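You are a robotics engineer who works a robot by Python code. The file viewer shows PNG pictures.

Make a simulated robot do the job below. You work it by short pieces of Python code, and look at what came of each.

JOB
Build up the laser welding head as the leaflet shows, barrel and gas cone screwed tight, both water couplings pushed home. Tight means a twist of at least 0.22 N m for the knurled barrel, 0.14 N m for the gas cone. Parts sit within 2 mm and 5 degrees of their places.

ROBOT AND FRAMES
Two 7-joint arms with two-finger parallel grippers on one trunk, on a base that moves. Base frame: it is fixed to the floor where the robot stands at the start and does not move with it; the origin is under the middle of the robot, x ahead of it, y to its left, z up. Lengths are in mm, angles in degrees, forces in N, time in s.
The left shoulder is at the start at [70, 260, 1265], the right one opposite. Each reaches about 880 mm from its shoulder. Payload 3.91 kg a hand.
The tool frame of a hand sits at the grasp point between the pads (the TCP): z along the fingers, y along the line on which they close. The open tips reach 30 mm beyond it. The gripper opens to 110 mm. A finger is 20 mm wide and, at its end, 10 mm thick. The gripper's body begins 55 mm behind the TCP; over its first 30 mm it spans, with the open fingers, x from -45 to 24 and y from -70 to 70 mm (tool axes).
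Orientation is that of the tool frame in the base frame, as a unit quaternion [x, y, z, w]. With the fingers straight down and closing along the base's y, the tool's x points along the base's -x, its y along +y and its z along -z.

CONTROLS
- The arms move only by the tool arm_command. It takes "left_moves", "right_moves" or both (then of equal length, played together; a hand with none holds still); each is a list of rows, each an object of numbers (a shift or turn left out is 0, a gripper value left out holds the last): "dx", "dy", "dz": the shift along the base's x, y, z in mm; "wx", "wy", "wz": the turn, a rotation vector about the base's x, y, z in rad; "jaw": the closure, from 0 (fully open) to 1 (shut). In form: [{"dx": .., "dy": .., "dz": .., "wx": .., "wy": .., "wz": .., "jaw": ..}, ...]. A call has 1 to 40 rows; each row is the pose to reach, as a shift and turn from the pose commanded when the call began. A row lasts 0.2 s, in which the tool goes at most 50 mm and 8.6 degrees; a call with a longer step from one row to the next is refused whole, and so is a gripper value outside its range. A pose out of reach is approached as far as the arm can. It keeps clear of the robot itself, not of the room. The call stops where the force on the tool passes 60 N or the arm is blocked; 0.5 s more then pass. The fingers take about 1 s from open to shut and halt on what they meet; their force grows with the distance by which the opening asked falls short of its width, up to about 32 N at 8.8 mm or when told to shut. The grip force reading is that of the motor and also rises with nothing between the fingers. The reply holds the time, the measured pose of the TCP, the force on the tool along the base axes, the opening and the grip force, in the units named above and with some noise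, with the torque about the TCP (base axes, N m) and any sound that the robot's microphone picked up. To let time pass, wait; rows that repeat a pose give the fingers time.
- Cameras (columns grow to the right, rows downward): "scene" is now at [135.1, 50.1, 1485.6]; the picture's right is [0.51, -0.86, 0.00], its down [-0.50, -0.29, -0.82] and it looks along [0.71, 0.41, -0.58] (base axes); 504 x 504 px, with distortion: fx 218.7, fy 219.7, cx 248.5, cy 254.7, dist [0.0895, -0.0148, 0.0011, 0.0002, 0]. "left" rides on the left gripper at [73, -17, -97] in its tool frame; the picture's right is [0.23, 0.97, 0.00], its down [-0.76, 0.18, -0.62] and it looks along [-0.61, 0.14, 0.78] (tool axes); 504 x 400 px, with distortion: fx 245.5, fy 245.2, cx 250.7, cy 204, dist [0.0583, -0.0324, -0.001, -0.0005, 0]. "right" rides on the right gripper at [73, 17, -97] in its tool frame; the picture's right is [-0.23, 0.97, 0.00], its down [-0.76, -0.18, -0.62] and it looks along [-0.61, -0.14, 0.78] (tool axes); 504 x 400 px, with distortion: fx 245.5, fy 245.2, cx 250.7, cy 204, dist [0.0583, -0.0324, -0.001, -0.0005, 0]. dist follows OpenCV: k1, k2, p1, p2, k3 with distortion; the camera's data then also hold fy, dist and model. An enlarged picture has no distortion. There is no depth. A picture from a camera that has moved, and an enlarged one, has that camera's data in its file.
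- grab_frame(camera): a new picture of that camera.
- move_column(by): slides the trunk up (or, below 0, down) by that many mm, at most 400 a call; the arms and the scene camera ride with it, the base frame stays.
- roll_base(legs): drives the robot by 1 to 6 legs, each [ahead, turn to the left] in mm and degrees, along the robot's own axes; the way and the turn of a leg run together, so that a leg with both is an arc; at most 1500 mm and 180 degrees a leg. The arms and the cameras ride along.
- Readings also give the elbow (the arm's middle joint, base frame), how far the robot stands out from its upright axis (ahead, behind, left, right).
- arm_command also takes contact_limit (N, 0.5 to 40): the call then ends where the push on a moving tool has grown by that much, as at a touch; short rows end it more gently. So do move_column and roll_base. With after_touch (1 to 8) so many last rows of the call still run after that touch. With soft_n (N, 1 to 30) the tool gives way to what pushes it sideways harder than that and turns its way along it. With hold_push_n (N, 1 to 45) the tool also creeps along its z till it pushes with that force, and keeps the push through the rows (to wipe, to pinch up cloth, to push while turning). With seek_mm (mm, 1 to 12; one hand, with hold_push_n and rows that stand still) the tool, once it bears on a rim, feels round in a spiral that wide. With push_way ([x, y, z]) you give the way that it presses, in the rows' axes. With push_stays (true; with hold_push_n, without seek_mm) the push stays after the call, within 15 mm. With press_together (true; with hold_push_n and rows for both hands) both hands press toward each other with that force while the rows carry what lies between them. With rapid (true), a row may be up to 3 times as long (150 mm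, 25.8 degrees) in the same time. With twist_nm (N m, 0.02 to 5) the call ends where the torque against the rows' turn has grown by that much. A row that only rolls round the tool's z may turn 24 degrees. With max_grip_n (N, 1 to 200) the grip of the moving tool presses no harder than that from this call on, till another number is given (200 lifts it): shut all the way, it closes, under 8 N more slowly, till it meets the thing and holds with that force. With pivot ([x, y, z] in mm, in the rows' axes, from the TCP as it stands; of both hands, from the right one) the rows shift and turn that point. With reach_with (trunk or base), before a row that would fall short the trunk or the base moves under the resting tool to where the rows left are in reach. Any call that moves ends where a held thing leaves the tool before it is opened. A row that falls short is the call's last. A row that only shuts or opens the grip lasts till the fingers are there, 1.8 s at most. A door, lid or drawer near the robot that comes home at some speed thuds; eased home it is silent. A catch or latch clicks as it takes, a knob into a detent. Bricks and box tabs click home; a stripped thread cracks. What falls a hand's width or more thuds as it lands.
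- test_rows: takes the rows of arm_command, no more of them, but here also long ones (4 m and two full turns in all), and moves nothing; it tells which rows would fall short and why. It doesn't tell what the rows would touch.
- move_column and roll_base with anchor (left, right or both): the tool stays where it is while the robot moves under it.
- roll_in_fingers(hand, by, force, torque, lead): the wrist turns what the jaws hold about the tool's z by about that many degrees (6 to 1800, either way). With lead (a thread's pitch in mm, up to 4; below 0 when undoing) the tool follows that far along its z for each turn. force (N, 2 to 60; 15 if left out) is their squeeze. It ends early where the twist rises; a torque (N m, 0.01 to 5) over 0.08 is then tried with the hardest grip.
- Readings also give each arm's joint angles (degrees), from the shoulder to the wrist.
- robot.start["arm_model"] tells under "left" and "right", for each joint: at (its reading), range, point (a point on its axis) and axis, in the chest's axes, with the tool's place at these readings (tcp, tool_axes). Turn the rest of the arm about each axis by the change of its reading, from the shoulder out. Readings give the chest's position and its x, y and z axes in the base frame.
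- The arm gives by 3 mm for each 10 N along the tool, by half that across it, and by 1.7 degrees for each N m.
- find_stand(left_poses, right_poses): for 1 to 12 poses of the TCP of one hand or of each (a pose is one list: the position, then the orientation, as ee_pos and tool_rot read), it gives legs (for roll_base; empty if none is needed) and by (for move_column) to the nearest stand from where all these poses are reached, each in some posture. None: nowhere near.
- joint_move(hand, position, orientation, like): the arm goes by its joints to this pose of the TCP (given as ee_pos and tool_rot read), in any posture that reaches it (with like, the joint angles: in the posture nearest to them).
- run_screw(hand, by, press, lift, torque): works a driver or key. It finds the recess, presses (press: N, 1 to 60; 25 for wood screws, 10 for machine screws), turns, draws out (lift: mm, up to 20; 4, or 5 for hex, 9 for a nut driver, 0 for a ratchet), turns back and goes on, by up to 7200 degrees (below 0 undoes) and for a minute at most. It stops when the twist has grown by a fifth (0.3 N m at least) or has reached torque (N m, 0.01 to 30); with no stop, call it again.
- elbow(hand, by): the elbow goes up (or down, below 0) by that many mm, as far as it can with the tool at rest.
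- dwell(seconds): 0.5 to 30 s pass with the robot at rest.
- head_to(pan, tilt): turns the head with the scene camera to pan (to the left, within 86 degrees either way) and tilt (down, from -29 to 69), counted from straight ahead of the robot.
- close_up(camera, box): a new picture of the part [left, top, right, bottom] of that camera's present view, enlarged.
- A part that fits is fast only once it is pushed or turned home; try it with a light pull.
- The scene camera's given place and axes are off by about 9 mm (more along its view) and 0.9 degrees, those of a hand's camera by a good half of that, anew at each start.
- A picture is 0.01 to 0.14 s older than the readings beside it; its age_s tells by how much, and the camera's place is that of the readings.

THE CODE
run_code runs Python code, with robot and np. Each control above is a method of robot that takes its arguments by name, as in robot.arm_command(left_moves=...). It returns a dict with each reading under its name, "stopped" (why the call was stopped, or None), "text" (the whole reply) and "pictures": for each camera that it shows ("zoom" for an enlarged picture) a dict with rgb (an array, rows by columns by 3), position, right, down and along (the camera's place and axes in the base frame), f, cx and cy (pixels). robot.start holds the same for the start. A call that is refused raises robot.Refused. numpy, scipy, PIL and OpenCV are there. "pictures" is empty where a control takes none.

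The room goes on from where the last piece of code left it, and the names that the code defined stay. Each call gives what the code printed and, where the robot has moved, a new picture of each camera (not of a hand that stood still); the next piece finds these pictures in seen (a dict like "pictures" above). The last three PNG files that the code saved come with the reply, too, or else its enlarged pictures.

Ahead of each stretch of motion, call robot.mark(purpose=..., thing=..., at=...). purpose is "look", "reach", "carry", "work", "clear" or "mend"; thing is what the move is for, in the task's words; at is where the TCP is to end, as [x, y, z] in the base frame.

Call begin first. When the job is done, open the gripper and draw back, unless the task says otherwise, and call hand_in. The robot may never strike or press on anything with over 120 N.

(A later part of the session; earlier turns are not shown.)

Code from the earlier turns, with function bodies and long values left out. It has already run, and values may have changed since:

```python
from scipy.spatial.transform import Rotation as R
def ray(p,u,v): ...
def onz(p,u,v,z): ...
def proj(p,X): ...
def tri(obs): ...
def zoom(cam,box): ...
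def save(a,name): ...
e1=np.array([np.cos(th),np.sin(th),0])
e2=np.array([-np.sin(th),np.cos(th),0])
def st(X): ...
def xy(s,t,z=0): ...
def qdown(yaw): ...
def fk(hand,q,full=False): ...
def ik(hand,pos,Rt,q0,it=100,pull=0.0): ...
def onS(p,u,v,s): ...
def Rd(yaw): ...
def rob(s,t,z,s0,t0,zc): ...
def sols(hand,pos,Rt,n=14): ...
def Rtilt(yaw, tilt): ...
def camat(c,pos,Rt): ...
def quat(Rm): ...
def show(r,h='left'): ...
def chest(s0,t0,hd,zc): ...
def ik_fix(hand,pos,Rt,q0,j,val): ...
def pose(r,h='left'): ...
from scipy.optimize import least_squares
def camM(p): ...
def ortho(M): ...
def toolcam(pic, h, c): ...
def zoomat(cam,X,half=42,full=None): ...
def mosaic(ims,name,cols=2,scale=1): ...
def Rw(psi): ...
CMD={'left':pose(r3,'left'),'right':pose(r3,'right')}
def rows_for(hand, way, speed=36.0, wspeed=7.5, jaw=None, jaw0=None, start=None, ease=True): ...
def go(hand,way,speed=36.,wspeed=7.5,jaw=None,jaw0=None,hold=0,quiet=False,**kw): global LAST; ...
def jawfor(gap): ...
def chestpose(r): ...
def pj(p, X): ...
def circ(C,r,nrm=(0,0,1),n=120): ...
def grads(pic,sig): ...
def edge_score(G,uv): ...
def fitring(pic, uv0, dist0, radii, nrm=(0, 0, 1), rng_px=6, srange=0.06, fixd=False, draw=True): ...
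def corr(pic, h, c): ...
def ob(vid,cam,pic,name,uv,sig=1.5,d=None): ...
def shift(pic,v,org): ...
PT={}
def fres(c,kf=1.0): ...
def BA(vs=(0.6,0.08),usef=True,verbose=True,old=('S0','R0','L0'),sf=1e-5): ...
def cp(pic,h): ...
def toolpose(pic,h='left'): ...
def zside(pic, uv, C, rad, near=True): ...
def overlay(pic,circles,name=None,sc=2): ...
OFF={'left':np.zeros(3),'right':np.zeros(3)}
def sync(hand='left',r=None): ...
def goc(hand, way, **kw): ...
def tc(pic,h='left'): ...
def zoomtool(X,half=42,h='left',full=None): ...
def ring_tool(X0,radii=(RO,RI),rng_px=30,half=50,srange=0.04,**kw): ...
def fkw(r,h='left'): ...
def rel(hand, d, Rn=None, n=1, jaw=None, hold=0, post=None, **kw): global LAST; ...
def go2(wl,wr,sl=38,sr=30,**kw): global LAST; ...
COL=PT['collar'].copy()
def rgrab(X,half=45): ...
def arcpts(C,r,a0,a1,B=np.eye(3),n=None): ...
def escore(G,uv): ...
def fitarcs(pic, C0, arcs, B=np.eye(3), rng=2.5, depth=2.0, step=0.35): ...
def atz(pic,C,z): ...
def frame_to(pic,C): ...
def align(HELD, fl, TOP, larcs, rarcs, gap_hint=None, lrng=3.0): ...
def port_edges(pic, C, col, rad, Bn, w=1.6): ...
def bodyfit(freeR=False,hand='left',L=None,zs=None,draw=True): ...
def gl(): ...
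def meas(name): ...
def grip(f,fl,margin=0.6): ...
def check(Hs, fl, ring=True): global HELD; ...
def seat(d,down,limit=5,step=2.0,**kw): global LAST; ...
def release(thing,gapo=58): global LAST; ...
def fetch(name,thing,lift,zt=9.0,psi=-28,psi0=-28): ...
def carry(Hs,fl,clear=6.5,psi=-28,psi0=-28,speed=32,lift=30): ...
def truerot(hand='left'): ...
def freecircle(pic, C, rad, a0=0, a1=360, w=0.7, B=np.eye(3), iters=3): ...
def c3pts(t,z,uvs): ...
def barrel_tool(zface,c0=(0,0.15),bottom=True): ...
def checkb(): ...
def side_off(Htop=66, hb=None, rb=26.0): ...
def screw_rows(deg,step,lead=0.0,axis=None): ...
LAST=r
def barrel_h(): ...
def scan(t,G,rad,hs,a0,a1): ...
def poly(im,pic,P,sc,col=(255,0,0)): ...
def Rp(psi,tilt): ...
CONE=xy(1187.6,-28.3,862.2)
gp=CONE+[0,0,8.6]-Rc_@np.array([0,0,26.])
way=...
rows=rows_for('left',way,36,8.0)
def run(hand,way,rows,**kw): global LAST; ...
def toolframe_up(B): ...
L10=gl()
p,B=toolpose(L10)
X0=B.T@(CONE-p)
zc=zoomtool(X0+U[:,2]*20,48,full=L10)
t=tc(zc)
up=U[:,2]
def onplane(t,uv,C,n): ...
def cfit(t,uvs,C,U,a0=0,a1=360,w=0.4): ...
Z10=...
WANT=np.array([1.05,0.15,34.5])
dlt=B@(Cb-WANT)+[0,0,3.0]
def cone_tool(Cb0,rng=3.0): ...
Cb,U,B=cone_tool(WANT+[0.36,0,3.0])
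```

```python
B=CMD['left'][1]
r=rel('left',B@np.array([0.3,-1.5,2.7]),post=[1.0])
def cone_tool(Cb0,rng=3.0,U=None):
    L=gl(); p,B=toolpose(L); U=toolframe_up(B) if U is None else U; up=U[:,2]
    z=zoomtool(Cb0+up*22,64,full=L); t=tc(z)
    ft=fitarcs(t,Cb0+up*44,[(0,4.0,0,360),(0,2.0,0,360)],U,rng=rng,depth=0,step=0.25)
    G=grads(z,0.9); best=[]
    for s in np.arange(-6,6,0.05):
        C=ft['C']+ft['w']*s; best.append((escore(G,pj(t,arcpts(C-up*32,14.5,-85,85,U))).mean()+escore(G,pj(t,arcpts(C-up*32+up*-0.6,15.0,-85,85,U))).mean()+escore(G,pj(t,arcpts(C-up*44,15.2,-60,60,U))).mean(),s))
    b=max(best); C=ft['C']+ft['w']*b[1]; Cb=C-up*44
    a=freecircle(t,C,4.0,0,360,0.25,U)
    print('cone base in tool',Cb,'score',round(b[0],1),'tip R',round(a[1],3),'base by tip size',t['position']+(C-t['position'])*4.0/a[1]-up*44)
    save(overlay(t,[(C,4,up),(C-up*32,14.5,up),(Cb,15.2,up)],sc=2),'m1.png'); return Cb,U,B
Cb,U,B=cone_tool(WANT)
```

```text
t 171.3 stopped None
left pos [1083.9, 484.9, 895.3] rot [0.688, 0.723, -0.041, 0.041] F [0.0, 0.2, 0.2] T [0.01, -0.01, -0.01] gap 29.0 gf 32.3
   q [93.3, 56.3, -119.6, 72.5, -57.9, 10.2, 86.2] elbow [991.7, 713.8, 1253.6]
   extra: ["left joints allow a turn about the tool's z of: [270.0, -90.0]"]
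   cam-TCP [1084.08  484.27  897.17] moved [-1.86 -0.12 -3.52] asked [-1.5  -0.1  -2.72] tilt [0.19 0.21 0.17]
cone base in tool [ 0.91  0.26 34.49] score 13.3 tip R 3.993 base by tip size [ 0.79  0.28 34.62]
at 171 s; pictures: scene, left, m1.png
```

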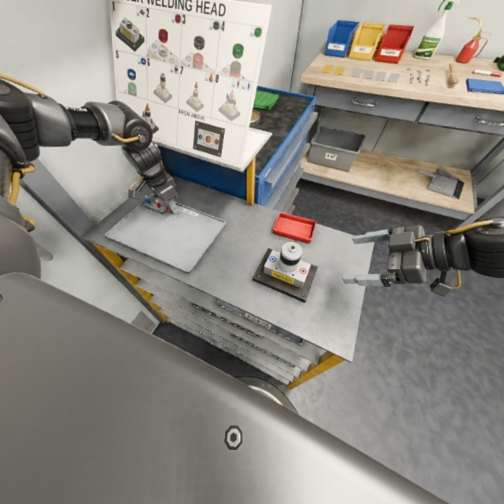

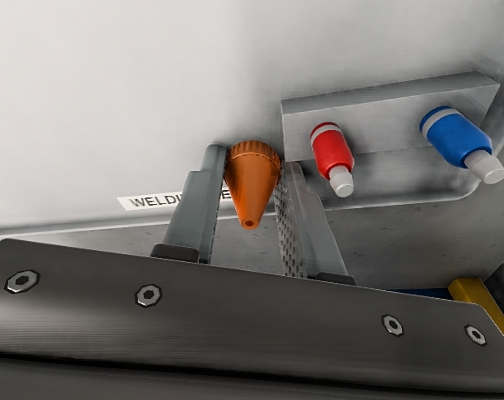

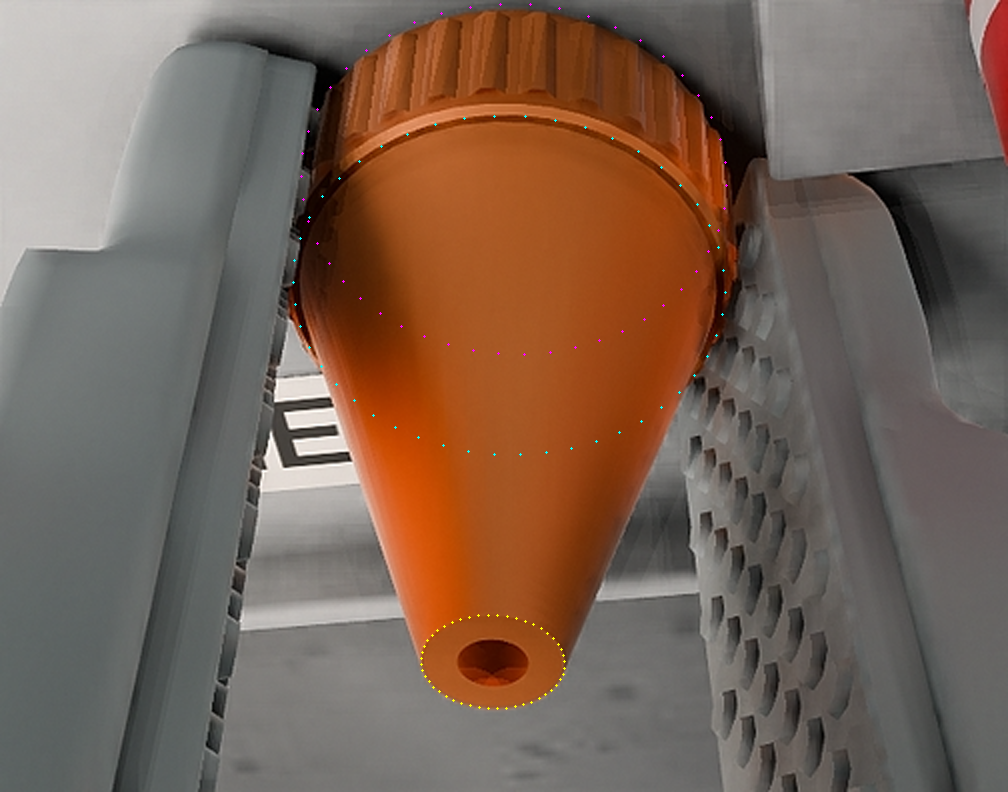

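```python
CB=np.array([0.85,0.25,34.55]); UC=U.copy()
# orientation that keeps the cone upright, from the tool's lean at the grasp
truerot(); Rnow=CMD['left'][1]; Rg=R.from_euler('z',-7,degrees=True).as_matrix()@Rnow
OFF['left']=np.array([-0.5,-1.0,-0.5])
top=np.array([COL[0],COL[1],916.7+81.2]); tgt=top+[0,0,7.5]-Rg@CB
p0=CMD['left'][0]-OFF['left']
way=[(p0+[0,0,24],Rnow),(p0-e1*35+e2*22+[0,0,48],Rnow),(xy(1000,35,985),Rg),(tgt+e1*90+[0,0,5],Rg),(tgt+e1*12+[0,0,7],Rg),(tgt,Rg)]
robot.mark(purpose='carry',thing='gas cone',at=[float(v) for v in tgt-[0,0,12]])
r=goc('left',way,speed=30,hold=2)
Cb,_,B=cone_tool(CB,1.5,UC)
def checkc():
    bf=bodyfit(); h=(CB-bf['M'])@bf['up']; Tc=bf['M']+bf['up']*h; d=bf['B']@(Tc-CB)
    print('cone base above the ports',round(h,2),'move (base axes)',d,'cone lean',np.degrees(np.cross(UC[:,2],bf['up'])))
    zr_=rgrab(np.array([COL[0],COL[1],916.7+h+5]),45); mosaic([zr_,zoomtool(CB+[8,0,8],60)],'m2.png',2,1.5)
    return d,h
d,h=checkc()
```

```text
t 175.8 stopped None
left pos [633.3, 360.0, 1040.9] rot [0.731, 0.68, -0.045, 0.041] F [0.1, 1.1, -1.4] T [0.03, 0.0, 0.01] gap 29.0 gf 31.7
   q [109.7, 13.8, -106.9, 115.1, -68.7, 5.7, 161.0] elbow [832.2, 499.7, 1373.3]
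   extra: ["left joints allow a turn about the tool's z of: [340.0, -10.0]"]
   err [-1.9   1.85  1.59] [-0.26 -0.09  0.  ] elbow st [ 965.93   96.12 1373.3 ]
   cam-TCP [ 632.25  358.79 1040.92] miss [-3.44 -0.36  1.1 ] tilt [-0.29 -0.08 -0.06]
cone base in tool [ 0.89  0.27 34.51] score 12.8 tip R 3.99 base by tip size [ 0.7   0.31 34.71]
ports mid in tool [ 11.19   3.49 124.96] pred [ 12.79   4.02 123.62] yaw 0.19 R 10.46 pts [90, 79] rms mm 0.018
cone base above the ports 91.0 move (base axes) [ 3.05 -1.    0.  ] cone lean [ 0.12  0.21 -0.01]
at 176 s; pictures: scene, left, m1.png, m2.png
```

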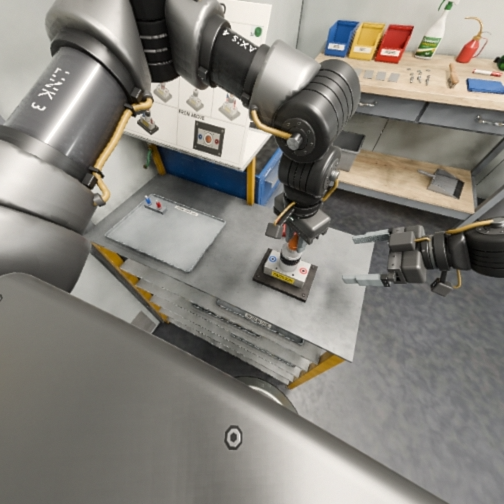

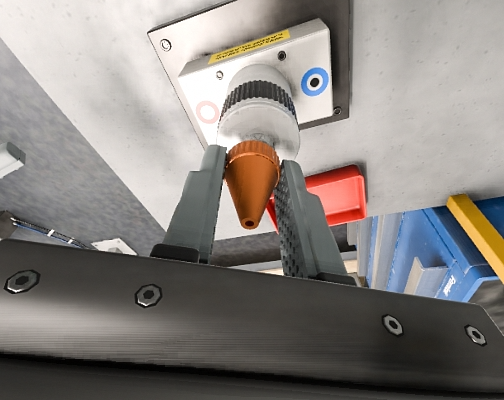

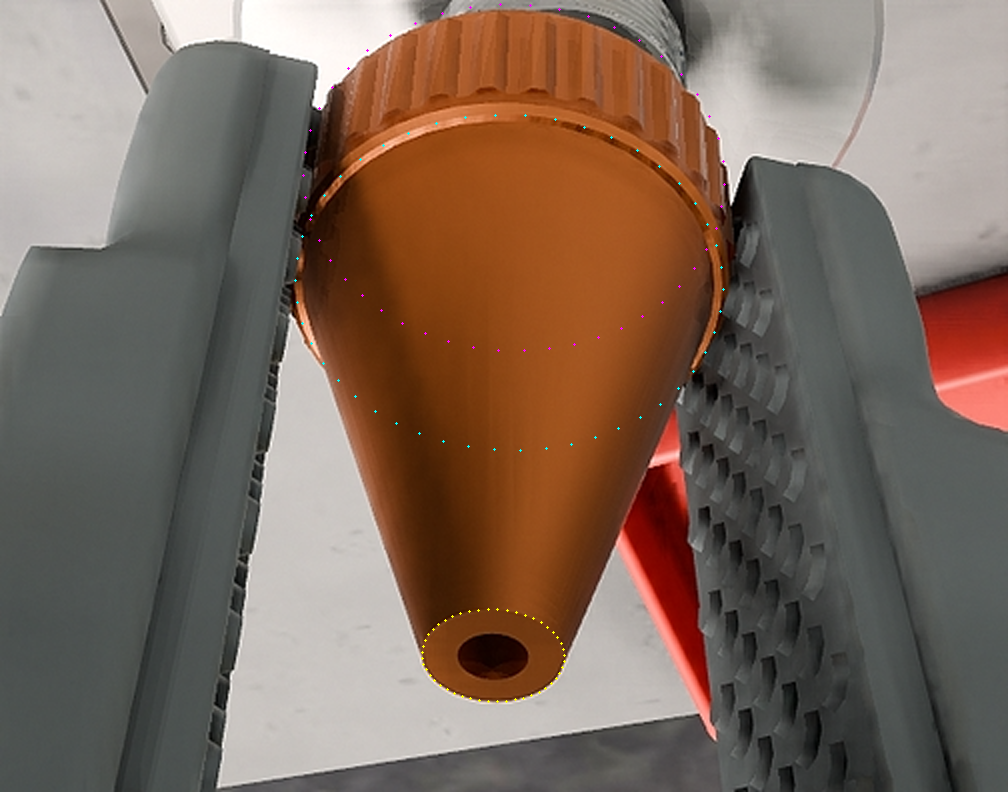

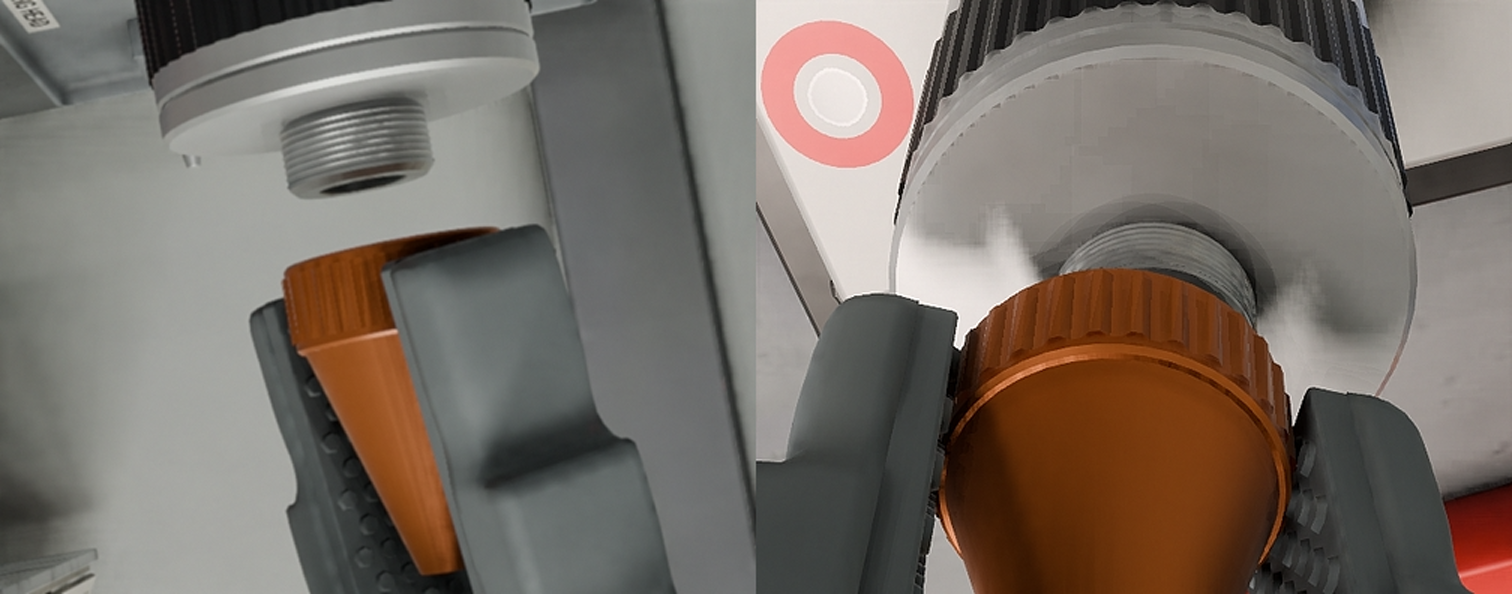

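```python
r=rel('left',d*0.85+[0,0,-(h-83.4)],n=2,hold=1)
d,h=checkc()
```

```text
t 176.5 stopped None
left pos [636.7, 358.0, 1033.0] rot [0.731, 0.68, -0.045, 0.041] F [0.1, 0.2, -1.0] T [0.02, -0.01, 0.0] gap 29.0 gf 32.7
   q [108.8, 14.1, -107.5, 114.6, -68.5, 4.8, 160.1] elbow [836.7, 502.5, 1368.0]
   extra: ["left joints allow a turn about the tool's z of: [340.0, -10.0]"]
   cam-TCP [ 635.91  358.99 1032.91] moved [ 3.66  0.2  -8.  ] asked [ 2.59 -0.85 -7.6 ] tilt [-0.22 -0.12 -0.12]
ports mid in tool [ 11.05  -0.7  116.87] pred [ 11.2    0.32 115.75] yaw 0.16 R 10.46 pts [90, 73] rms mm 0.019
cone base above the ports 82.95 move (base axes) [-1.    0.26  0.  ] cone lean [ 0.15  0.13 -0.02]
at 176 s; pictures: scene, left, m2.png
```

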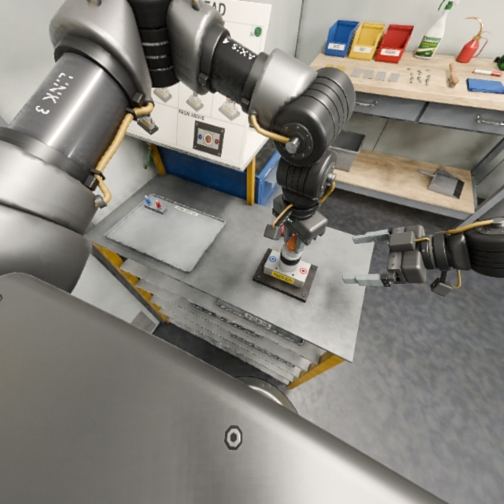

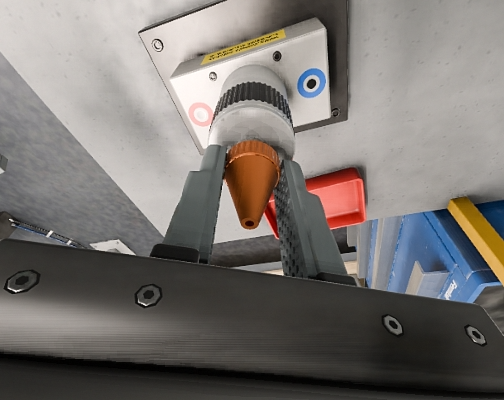

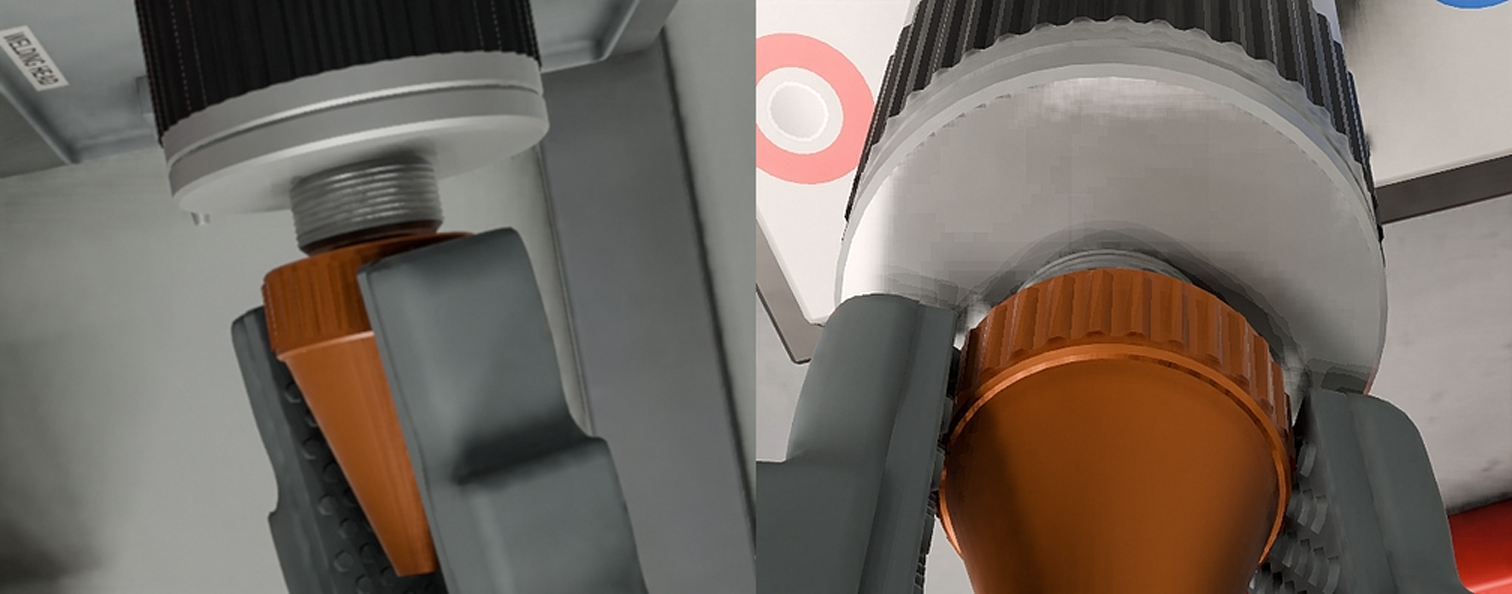

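```python
def seatw(dw,down,limit=5,step=2.0,**kw):
    global LAST
    p0,B=CMD['left']; lat=np.r_[dw[:2],0]; n=int(np.ceil(down/step))
    rows=[dict(dx=float(lat[0]),dy=float(lat[1]),dz=float(-down*k/n)) for k in range(0 if np.linalg.norm(lat)>0.6 else 1,n+1)]
    r=robot.arm_command(left_moves=rows,contact_limit=limit,**kw); LAST=r
    CMD['left']=(p0+lat+[0,0,-down],B) if not r['stopped'] else (np.r_[(p0+lat)[:2],r['left_ee_pos'][2]],B)
    show(r); sync('left',r); return r
r=seatw(d*0.8,11.0,limit=5,step=1.8)
d,h=checkc()
```

```text
t 178.4 stopped stopped in row 7 (left hand): the force on the tool changed by as much as was asked; the commanded pose now lies on the row's line, as far along as the tool got
left pos [635.7, 358.4, 1024.6] rot [0.732, 0.679, -0.045, 0.04] F [0.1, 0.6, -0.5] T [0.09, 0.07, 0.01] gap 29.0 gf 31.8
   q [107.7, 13.9, -107.9, 114.4, -68.2, 3.8, 159.9] elbow [834.9, 499.4, 1360.5]
   extra: ["left joints allow a turn about the tool's z of: [340.0, -10.0]", "stopped in row 7 (left hand): the force on the tool changed by as much as was asked; the commanded pose now lies on the row's line, as far along as the tool got"]
ports mid in tool [  9.84   0.21 108.53] pred [ 10.93   0.66 108.34] yaw 0.18 R 10.46 pts [90, 73] rms mm 0.016
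cone base above the ports 74.52 move (base axes) [-0.13  0.07  0.  ] cone lean [ 0.12  0.08 -0.02]
at 178 s; pictures: scene, left, m2.png
```

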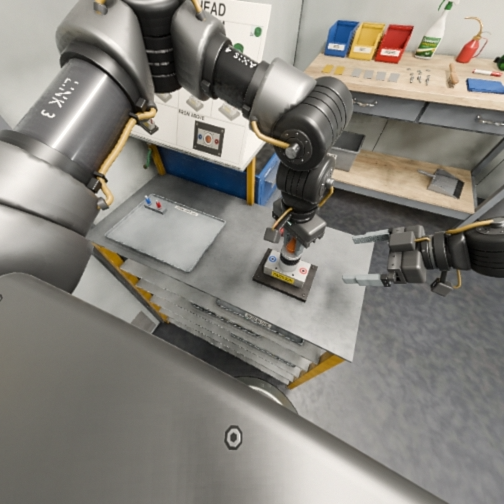

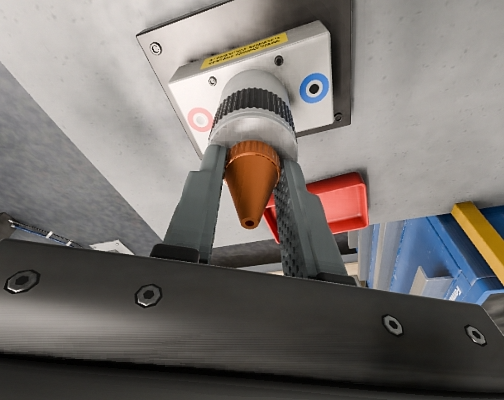

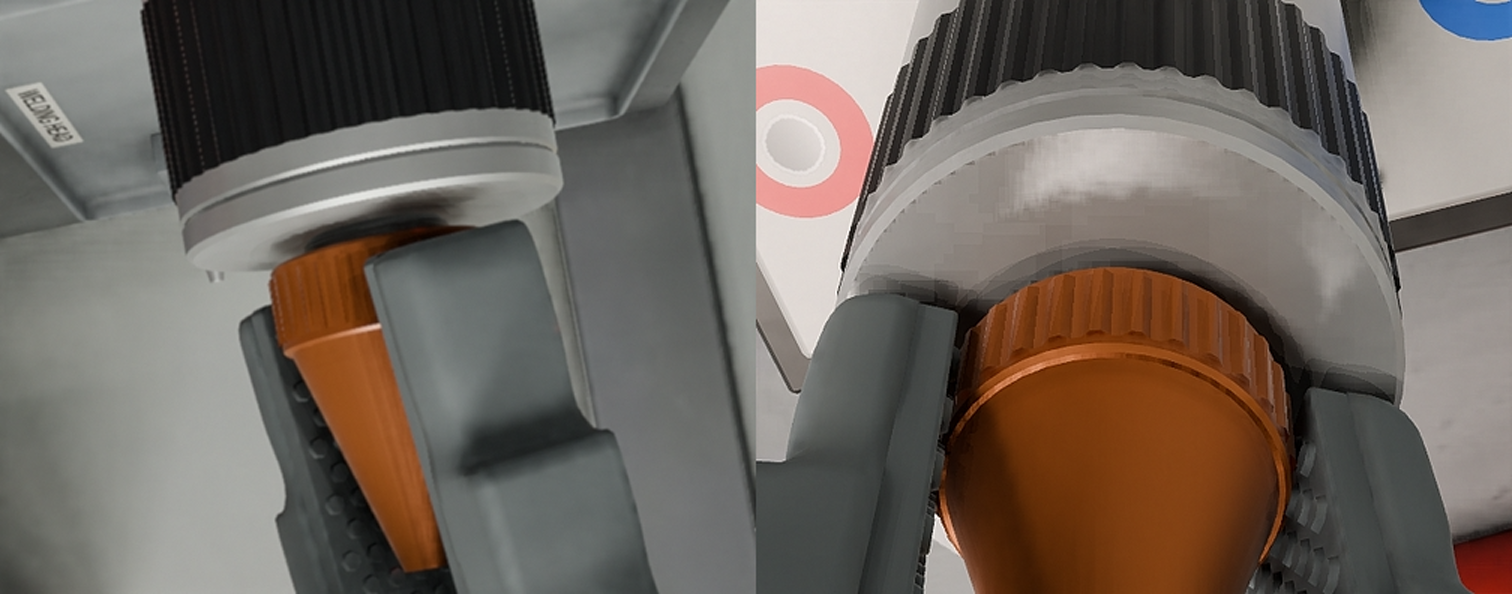

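```python
robot.mark(purpose='work',thing='gas cone (screw it down)',at=[float(COL[0]),float(COL[1]),1024.])
truerot(); Bc=CMD['left'][1]; Rn=Rw(-27)
dl=Bc@CB-Rn@np.array([0,0.15,36.3])
wv=R.from_matrix(Rn@Bc.T).as_rotvec()
rows=[dict(jaw=jawfor(40))]+[dict(dx=float(dl[0]*k),dy=float(dl[1]*k),dz=float(dl[2]*k),wx=float(wv[0]*k),wy=float(wv[1]*k),wz=float(wv[2]*k)) for k in (0.35,0.75,1,1)]
r=run('left',[(CMD['left'][0]+dl,Rn)],rows)
def axis_in_tool(z=28):
    bf=bodyfit(); A=bf['M']+bf['up']*(bf['M'][2]-z); print('axis at the pads',A,'up',bf['up']*100,'tips above the barrel face',round(bf['M'][2]-32.3-71.2,2)); return bf,A
bf,A=axis_in_tool()
Cb,U,B=cone_tool(bf['M']+bf['up']*74.5,1.5); print('cone base above ports',(Cb-bf['M'])@bf['up'])
```

```text
t 180.2 stopped None
left pos [636.4, 355.9, 1029.0] rot [0.713, 0.702, 0.002, 0.002] F [-0.2, -0.1, 0.0] T [0.02, 0.0, 0.01] gap 40.1 gf 0.1
   q [107.9, 11.1, -108.2, 107.6, -71.1, 12.3, 159.1] elbow [820.8, 491.0, 1360.4]
   extra: ["left joints allow a turn about the tool's z of: [340.0, -10.0]"]
   cam-TCP [ 637.14  354.53 1027.41] miss [0.36 0.33 0.92] tilt [ 0.05 -0.3   0.39] elbow [ 951.9    93.13 1360.4 ]
ports mid in tool [  1.24  -1.49 112.26] pred [  1.46  -1.82 110.75] yaw 0.08 R 10.46 pts [90, 76] rms mm 0.02
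axis at the pads [ 1.32 -1.06 28.  ] up [   0.1     0.52 -100.  ] tips above the barrel face 8.76
cone base in tool [ 1.25 -1.05 37.57] score 12.9 tip R 3.985 base by tip size [ 1.01 -0.99 37.87]
cone base above ports 74.69000188671836
at 180 s; pictures: scene, left, m1.png
```

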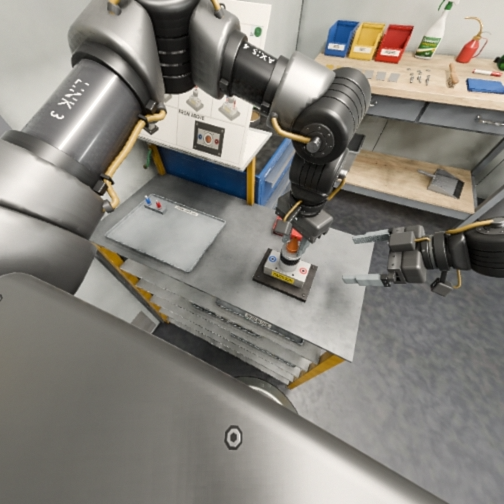

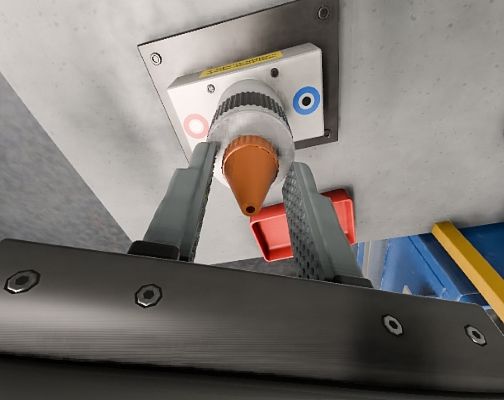

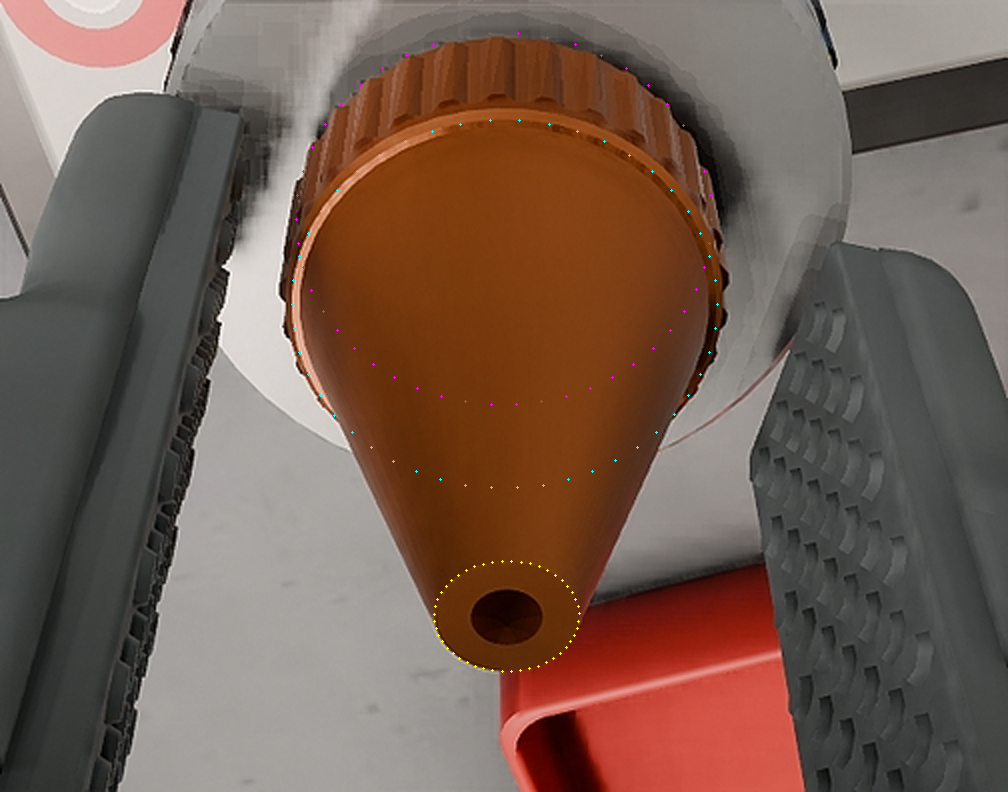

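```python
B=CMD['left'][1]
r=rel('left',B@np.array([1.0,-1.0,2.0]),post=[1.0])
bf,A=axis_in_tool(); m0=bf['M'][2]
piv=[float(v) for v in B@np.array([A[0],A[1],0])]
r=robot.arm_command(left_moves=screw_rows(315,18),pivot=piv,hold_push_n=4,twist_nm=0.12); LAST=r; show(r); CMD['left']=pose(r)
bf,A=axis_in_tool(); print('sank',m0-bf['M'][2])
Cb,U,B=cone_tool(bf['M']+bf['up']*73.7,1.5); print('cone base above ports',(Cb-bf['M'])@bf['up'])
```

```text
t 181.0 stopped None
left pos [636.3, 356.3, 1026.3] rot [0.715, 0.699, 0.002, 0.003] F [1.3, 0.5, 0.0] T [0.02, -0.01, 0.02] gap 28.8 gf 32.5
   q [107.7, 11.0, -108.3, 107.8, -71.0, 12.0, 159.0] elbow [816.4, 487.9, 1356.4]
   extra: ["left joints allow a turn about the tool's z of: [340.0, -10.0]"]
   cam-TCP [ 636.33  355.67 1025.3 ] moved [-0.81  1.14 -2.11] asked [-0.98  1.02 -2.  ] tilt [-0.08 -0.39 -0.13]
ports mid in tool [  0.15  -0.36 109.89] pred [  0.56  -1.17 108.64] yaw 0.06 R 10.46 pts [90, 78] rms mm 0.016
axis at the pads [ 0.05  0.19 28.  ] up [  -0.12    0.68 -100.  ] tips above the barrel face 6.39
t 185.1 stopped None
left pos [636.4, 354.7, 1025.4] rot [0.394, 0.919, 0.002, 0.002] F [2.5, 0.2, 3.3] T [-0.06, -0.1, 0.05] gap 28.7 gf 32.0
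   q [120.1, 4.8, -128.3, 109.8, -48.0, 17.6, -151.0] elbow [776.7, 491.7, 1429.2]
   extra: ["left joints allow a turn about the tool's z of: [20.0, -330.0]"]
ports mid in tool [  0.18  -0.31 109.16] pred [  1.25  -0.83 109.52] yaw 0.18 R 10.48 pts [46, 90] rms mm 0.017
axis at the pads [ 0.06  0.06 28.  ] up [  -0.15    0.46 -100.  ] tips above the barrel face 5.66
sank 0.732410320825764
cone base in tool [ 0.16  0.16 35.24] score 11.5 tip R 4.004 base by tip size [ 0.22  0.14 35.17]
cone base above ports 73.92018153135591
at 185 s; pictures: scene, left, m1.png
```

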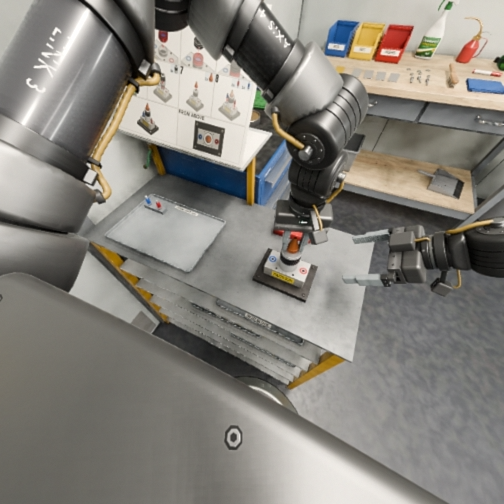

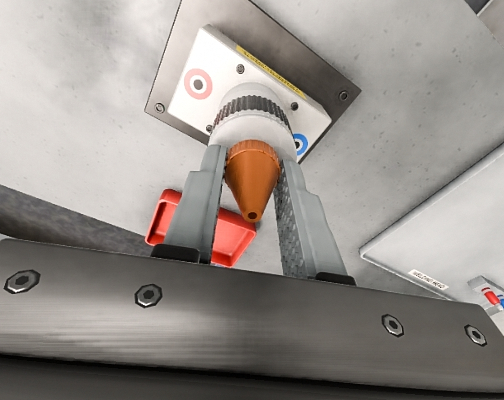

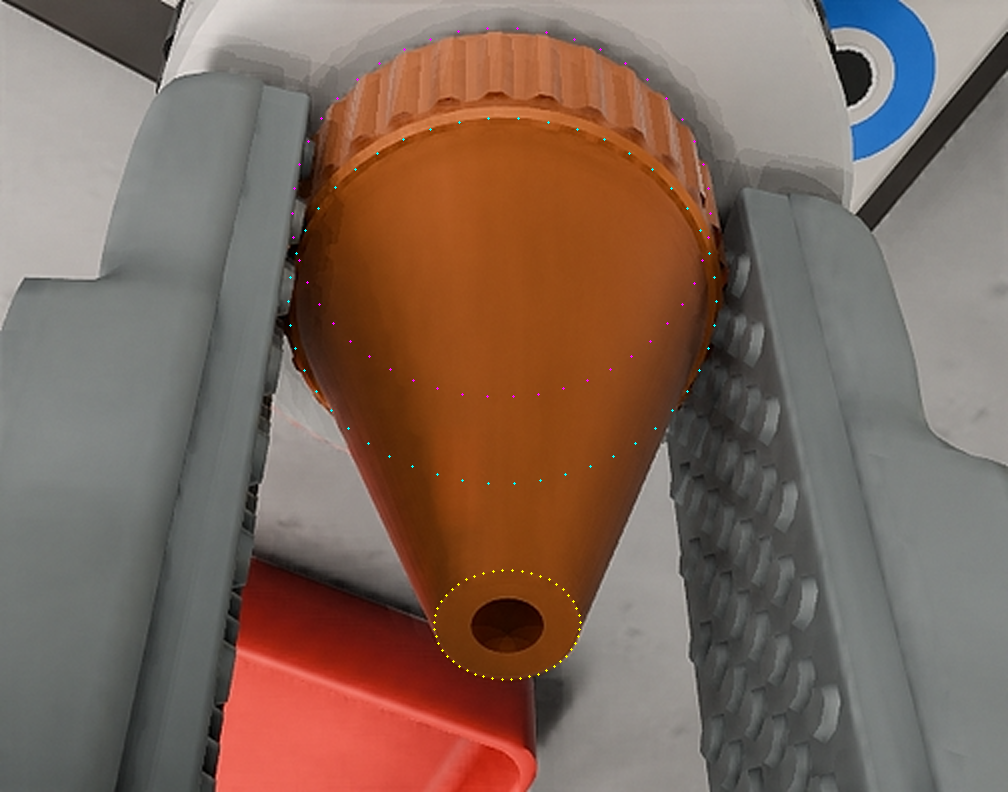

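```python
sh=np.array([0.3,0.0,1.8])
rows=[dict(jaw=jawfor(39),dx=0.,dy=0.,dz=0.),dict(dx=float(sh[0]),dy=float(sh[1]),dz=float(sh[2]))]+[dict(w,dx=float(sh[0]),dy=float(sh[1]),dz=float(sh[2])) for w in screw_rows(-300,21.5)]
r=robot.arm_command(left_moves=rows); LAST=r; show(r); CMD['left']=pose(r)
bf,A=axis_in_tool()
```

```text
t 189.5 stopped None
left pos [636.1, 354.9, 1025.2] rot [0.799, 0.602, 0.0, 0.001] F [0.0, 0.2, -0.5] T [0.04, -0.03, 0.04] gap 38.8 gf 0.1
   q [107.5, 11.4, -107.9, 108.1, -71.1, 11.8, 144.3] elbow [823.7, 486.4, 1355.7]
   extra: ["left joints allow a turn about the tool's z of: [320.0, -30.0]"]
ports mid in tool [ -0.25  -0.55 108.69] pred [  1.22  -0.47 108.87] yaw 0.08 R 10.46 pts [90, 40] rms mm 0.025
axis at the pads [-0.51 -0.55 28.  ] up [  -0.32   -0.   -100.  ] tips above the barrel face 5.19
at 189 s; pictures: scene, left, 472_zoom.png, 473_zoom.png
```

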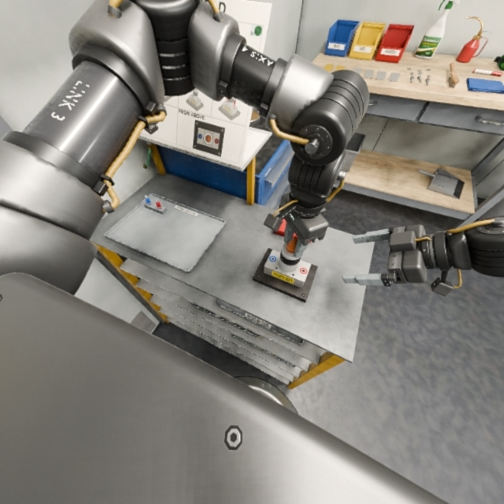

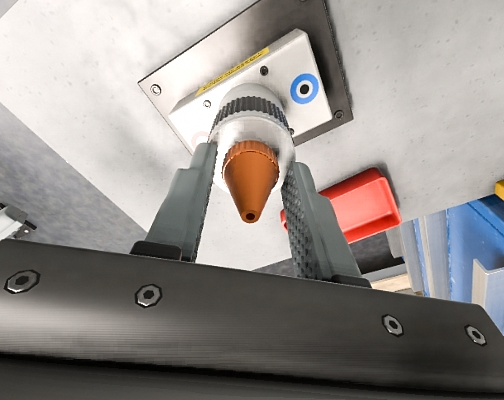

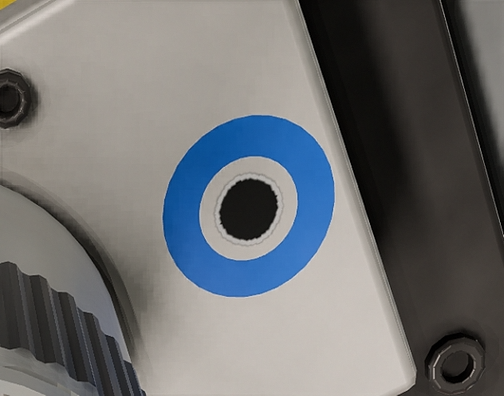

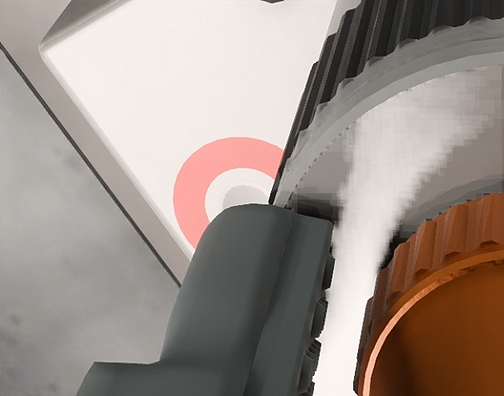

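```python
r=robot.roll_in_fingers(hand='left',by=1150,force=15,torque=0.22,lead=0.9); LAST=r; show(r); CMD['left']=pose(r)
bf,A=axis_in_tool()
Cb,U,B=cone_tool(bf['M']+bf['up']*71.7,2.0); print('cone base above ports',(Cb-bf['M'])@bf['up'])
z=barrel_h(); zr_=rgrab(np.array([COL[0],COL[1],916.7+75]),42); mosaic([zr_,z],'m2.png',2,1.5)
```

```text
t 244.2 stopped the twist at the wrist rose to the torque asked for
left pos [634.7, 355.0, 1021.3] rot [-0.516, 0.856, 0.002, -0.003] F [-0.5, -0.1, -0.2] T [-0.01, 0.01, 0.02] gap 45.4 gf 0.0
   q [100.3, 12.9, -97.6, 106.6, -81.7, 8.1, -49.8] elbow [831.6, 485.5, 1316.3]
   extra: ['fingers rolled: 763.0', 'strokes: 7', 'stopped: the twist at the wrist rose to the torque asked for']
ports mid in tool [ -2.65  -0.25 106.77] pred [ -1.07  -0.87 104.89] yaw -0.0 R 10.47 pts [0, 90] rms mm 0.016
axis at the pads [-2.5   0.18 28.  ] up [   0.19    0.54 -100.  ] tips above the barrel face 3.27
cone base in tool [-2.38  0.23 35.11] score 11.2 tip R 4.01 base by tip size [-2.2   0.19 34.91]
cone base above ports 71.6669265144285
barrel mouth above the body [(np.float64(2.05), np.float64(5.8)), (np.float64(0.15), np.float64(5.2))]
at 244 s; pictures: scene, left, m1.png, m2.png
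```

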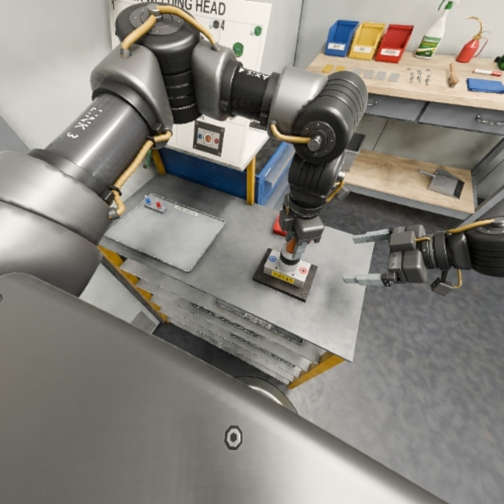

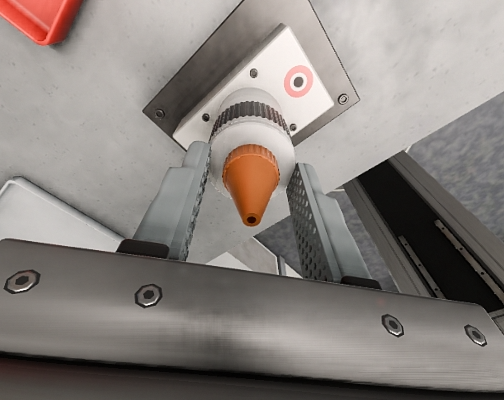

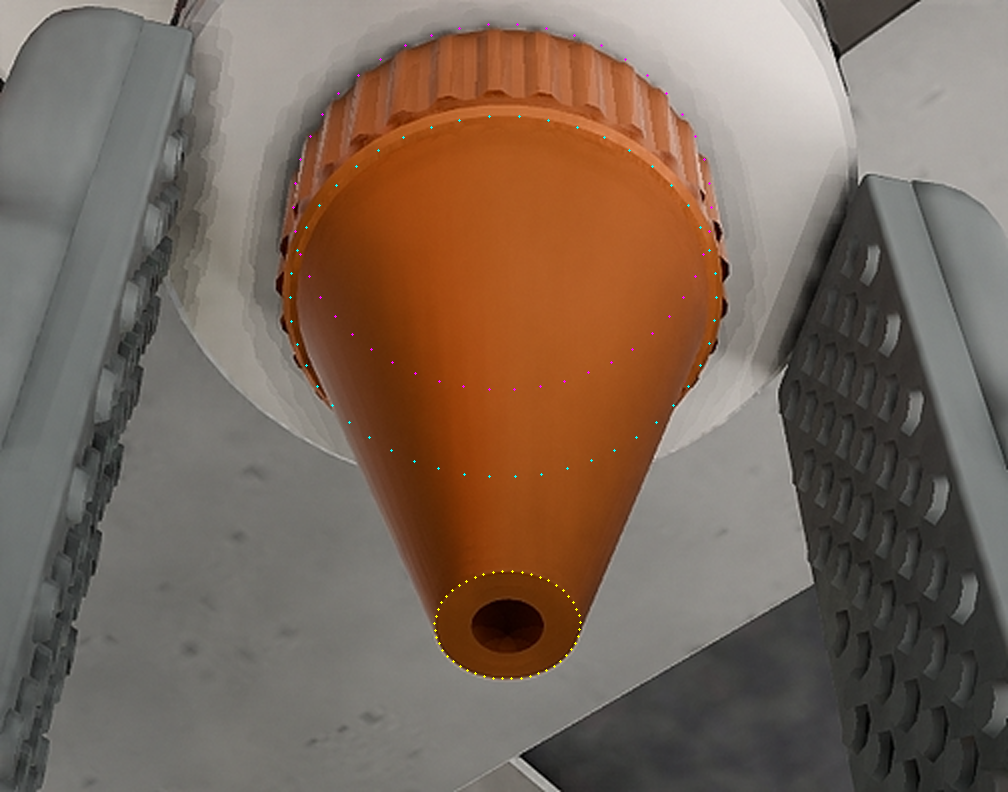

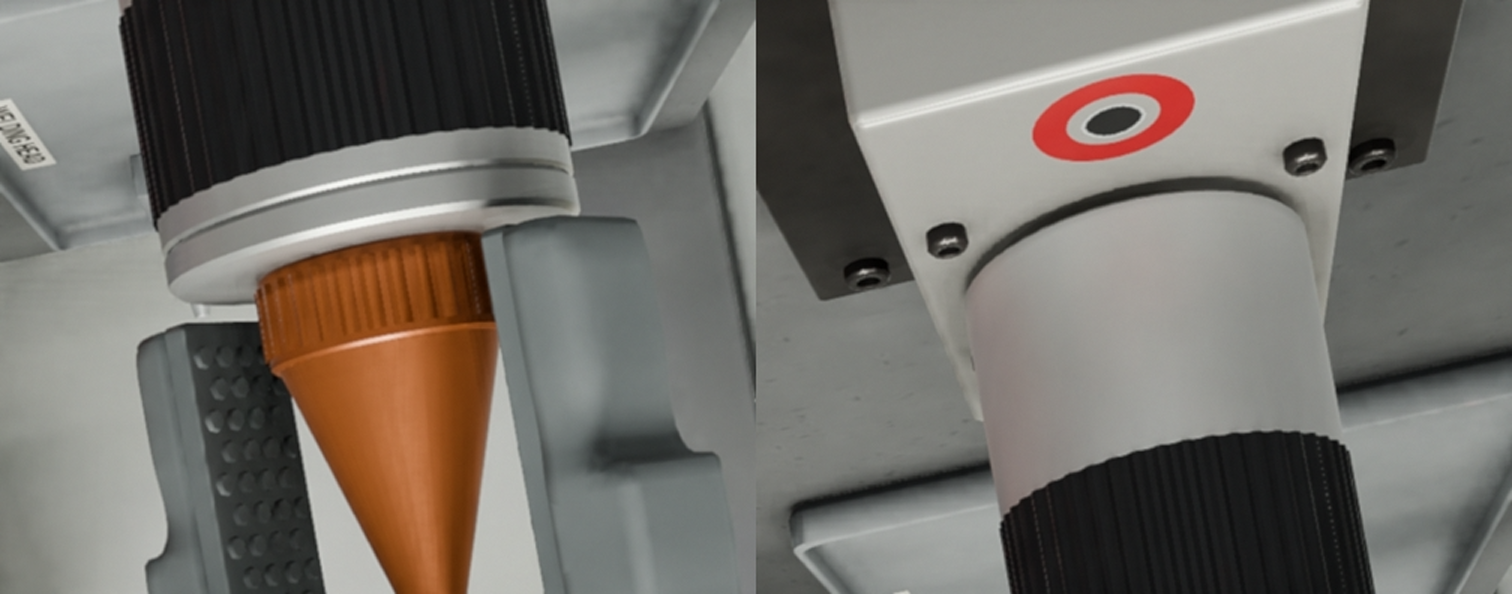

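```python
for n in ('cred','cblue'):
    pp=cp(Z10[n],'left'); tipuv={'cred':(431/1.5,442/1.5),'cblue':((1274-756)/1.5,443/1.5)}[n]
    ob('L10','left',Z10[n],n,tipuv,2.0)
ob('L10','left',zc,'cone',(245,303),1.0)
C_,k_,V_,Pn=BA(vs=(0.9,0.12),verbose=False); print(C_['left']); 
for n in ('cred','cblue','cone'): print(n,Pn[n],st(Pn[n]))
ims=[]
for n in ('cred','cblue'):
    pp=cp(Z10[n],'left'); pp=shift(pp,V_['L10'],pp['position']); X=Pn[n]
    ims.append(overlay(pp,[(X,2.8),(X-[0,0,10],5),(X-[0,0,14],7),(X-[0,0,30],7),(X-[0,0,33],7),(X-[0,0,36],7)],sc=1.5))
mosaic(ims,'m1.png')
pc,Rc=chestpose(LAST)
PB,PRd=PT['pblue'],PT['pred']
for nm,X,psi,q0 in [('blue grasp',Pn['cblue']-[0,0,21],-30,[100,58,-115,75,-65,10,80]),('blue port',PB+[0,0,15],-90,[100,20,-110,110,-65,10,90]),('red grasp',Pn['cred']-[0,0,21],-65,[100,58,-115,75,-65,10,50]),('red port',PRd+[0,0,15],-270,[100,5,-110,100,-65,10,-80])]:
    Rt=Rp(psi,17); pos=X-Rt@np.array([0,0,24.]); q,ep,er,pts=ik('left',Rc.T@(pos-pc),Rc.T@Rt,q0,pull=0.05)
    print(nm,q.round(),round(ep,1),'wrist',st(Rc@pts[5]+pc).round(),'elbow',st(Rc@pts[3]+pc).round(),'cam',st(pos+Rt@np.array([68,-16,-87.])).round())
print(st(np.array(LAST['right_ee_pos'])))
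```

```text
[-5.48  0.79  9.49 -0.09 -0.15  0.    1.  ]
cred [1108.4   515.51  913.1 ] [1222.39   -7.62  913.1 ]
cblue [1148.88  533.76  912.7 ] [1266.79   -8.42  912.7 ]
cone [1084.73  482.29  906.54] [1186.8   -27.54  906.54]
blue grasp [  87.   68. -107.   66.  -57.   15.   62.] 0.0 wrist [1298.   46. 1096.] elbow [1244.  286. 1238.] cam [1301.   84.  978.]
blue port [  94.   31. -106.  113.  -59.    0.   81.] 0.0 wrist [ 835.   50. 1136.] elbow [1075.  114. 1268.] cam [ 870.   66. 1018.]
red grasp [  89.   62. -110.   61.  -63.   25.   28.] 0.0 wrist [1279.   19. 1097.] elbow [1225.  250. 1241.] cam [1304.   49.  978.]
red port [ 104.  -12. -122.   89.  -73.   17.  -83.] 0.0 wrist [ 620.   50. 1136.] elbow [ 800.   95. 1329.] cam [ 585.   34. 1018.]
[ 576.     31.24 1024.2 ]
at 244 s; pictures: m1.png
```

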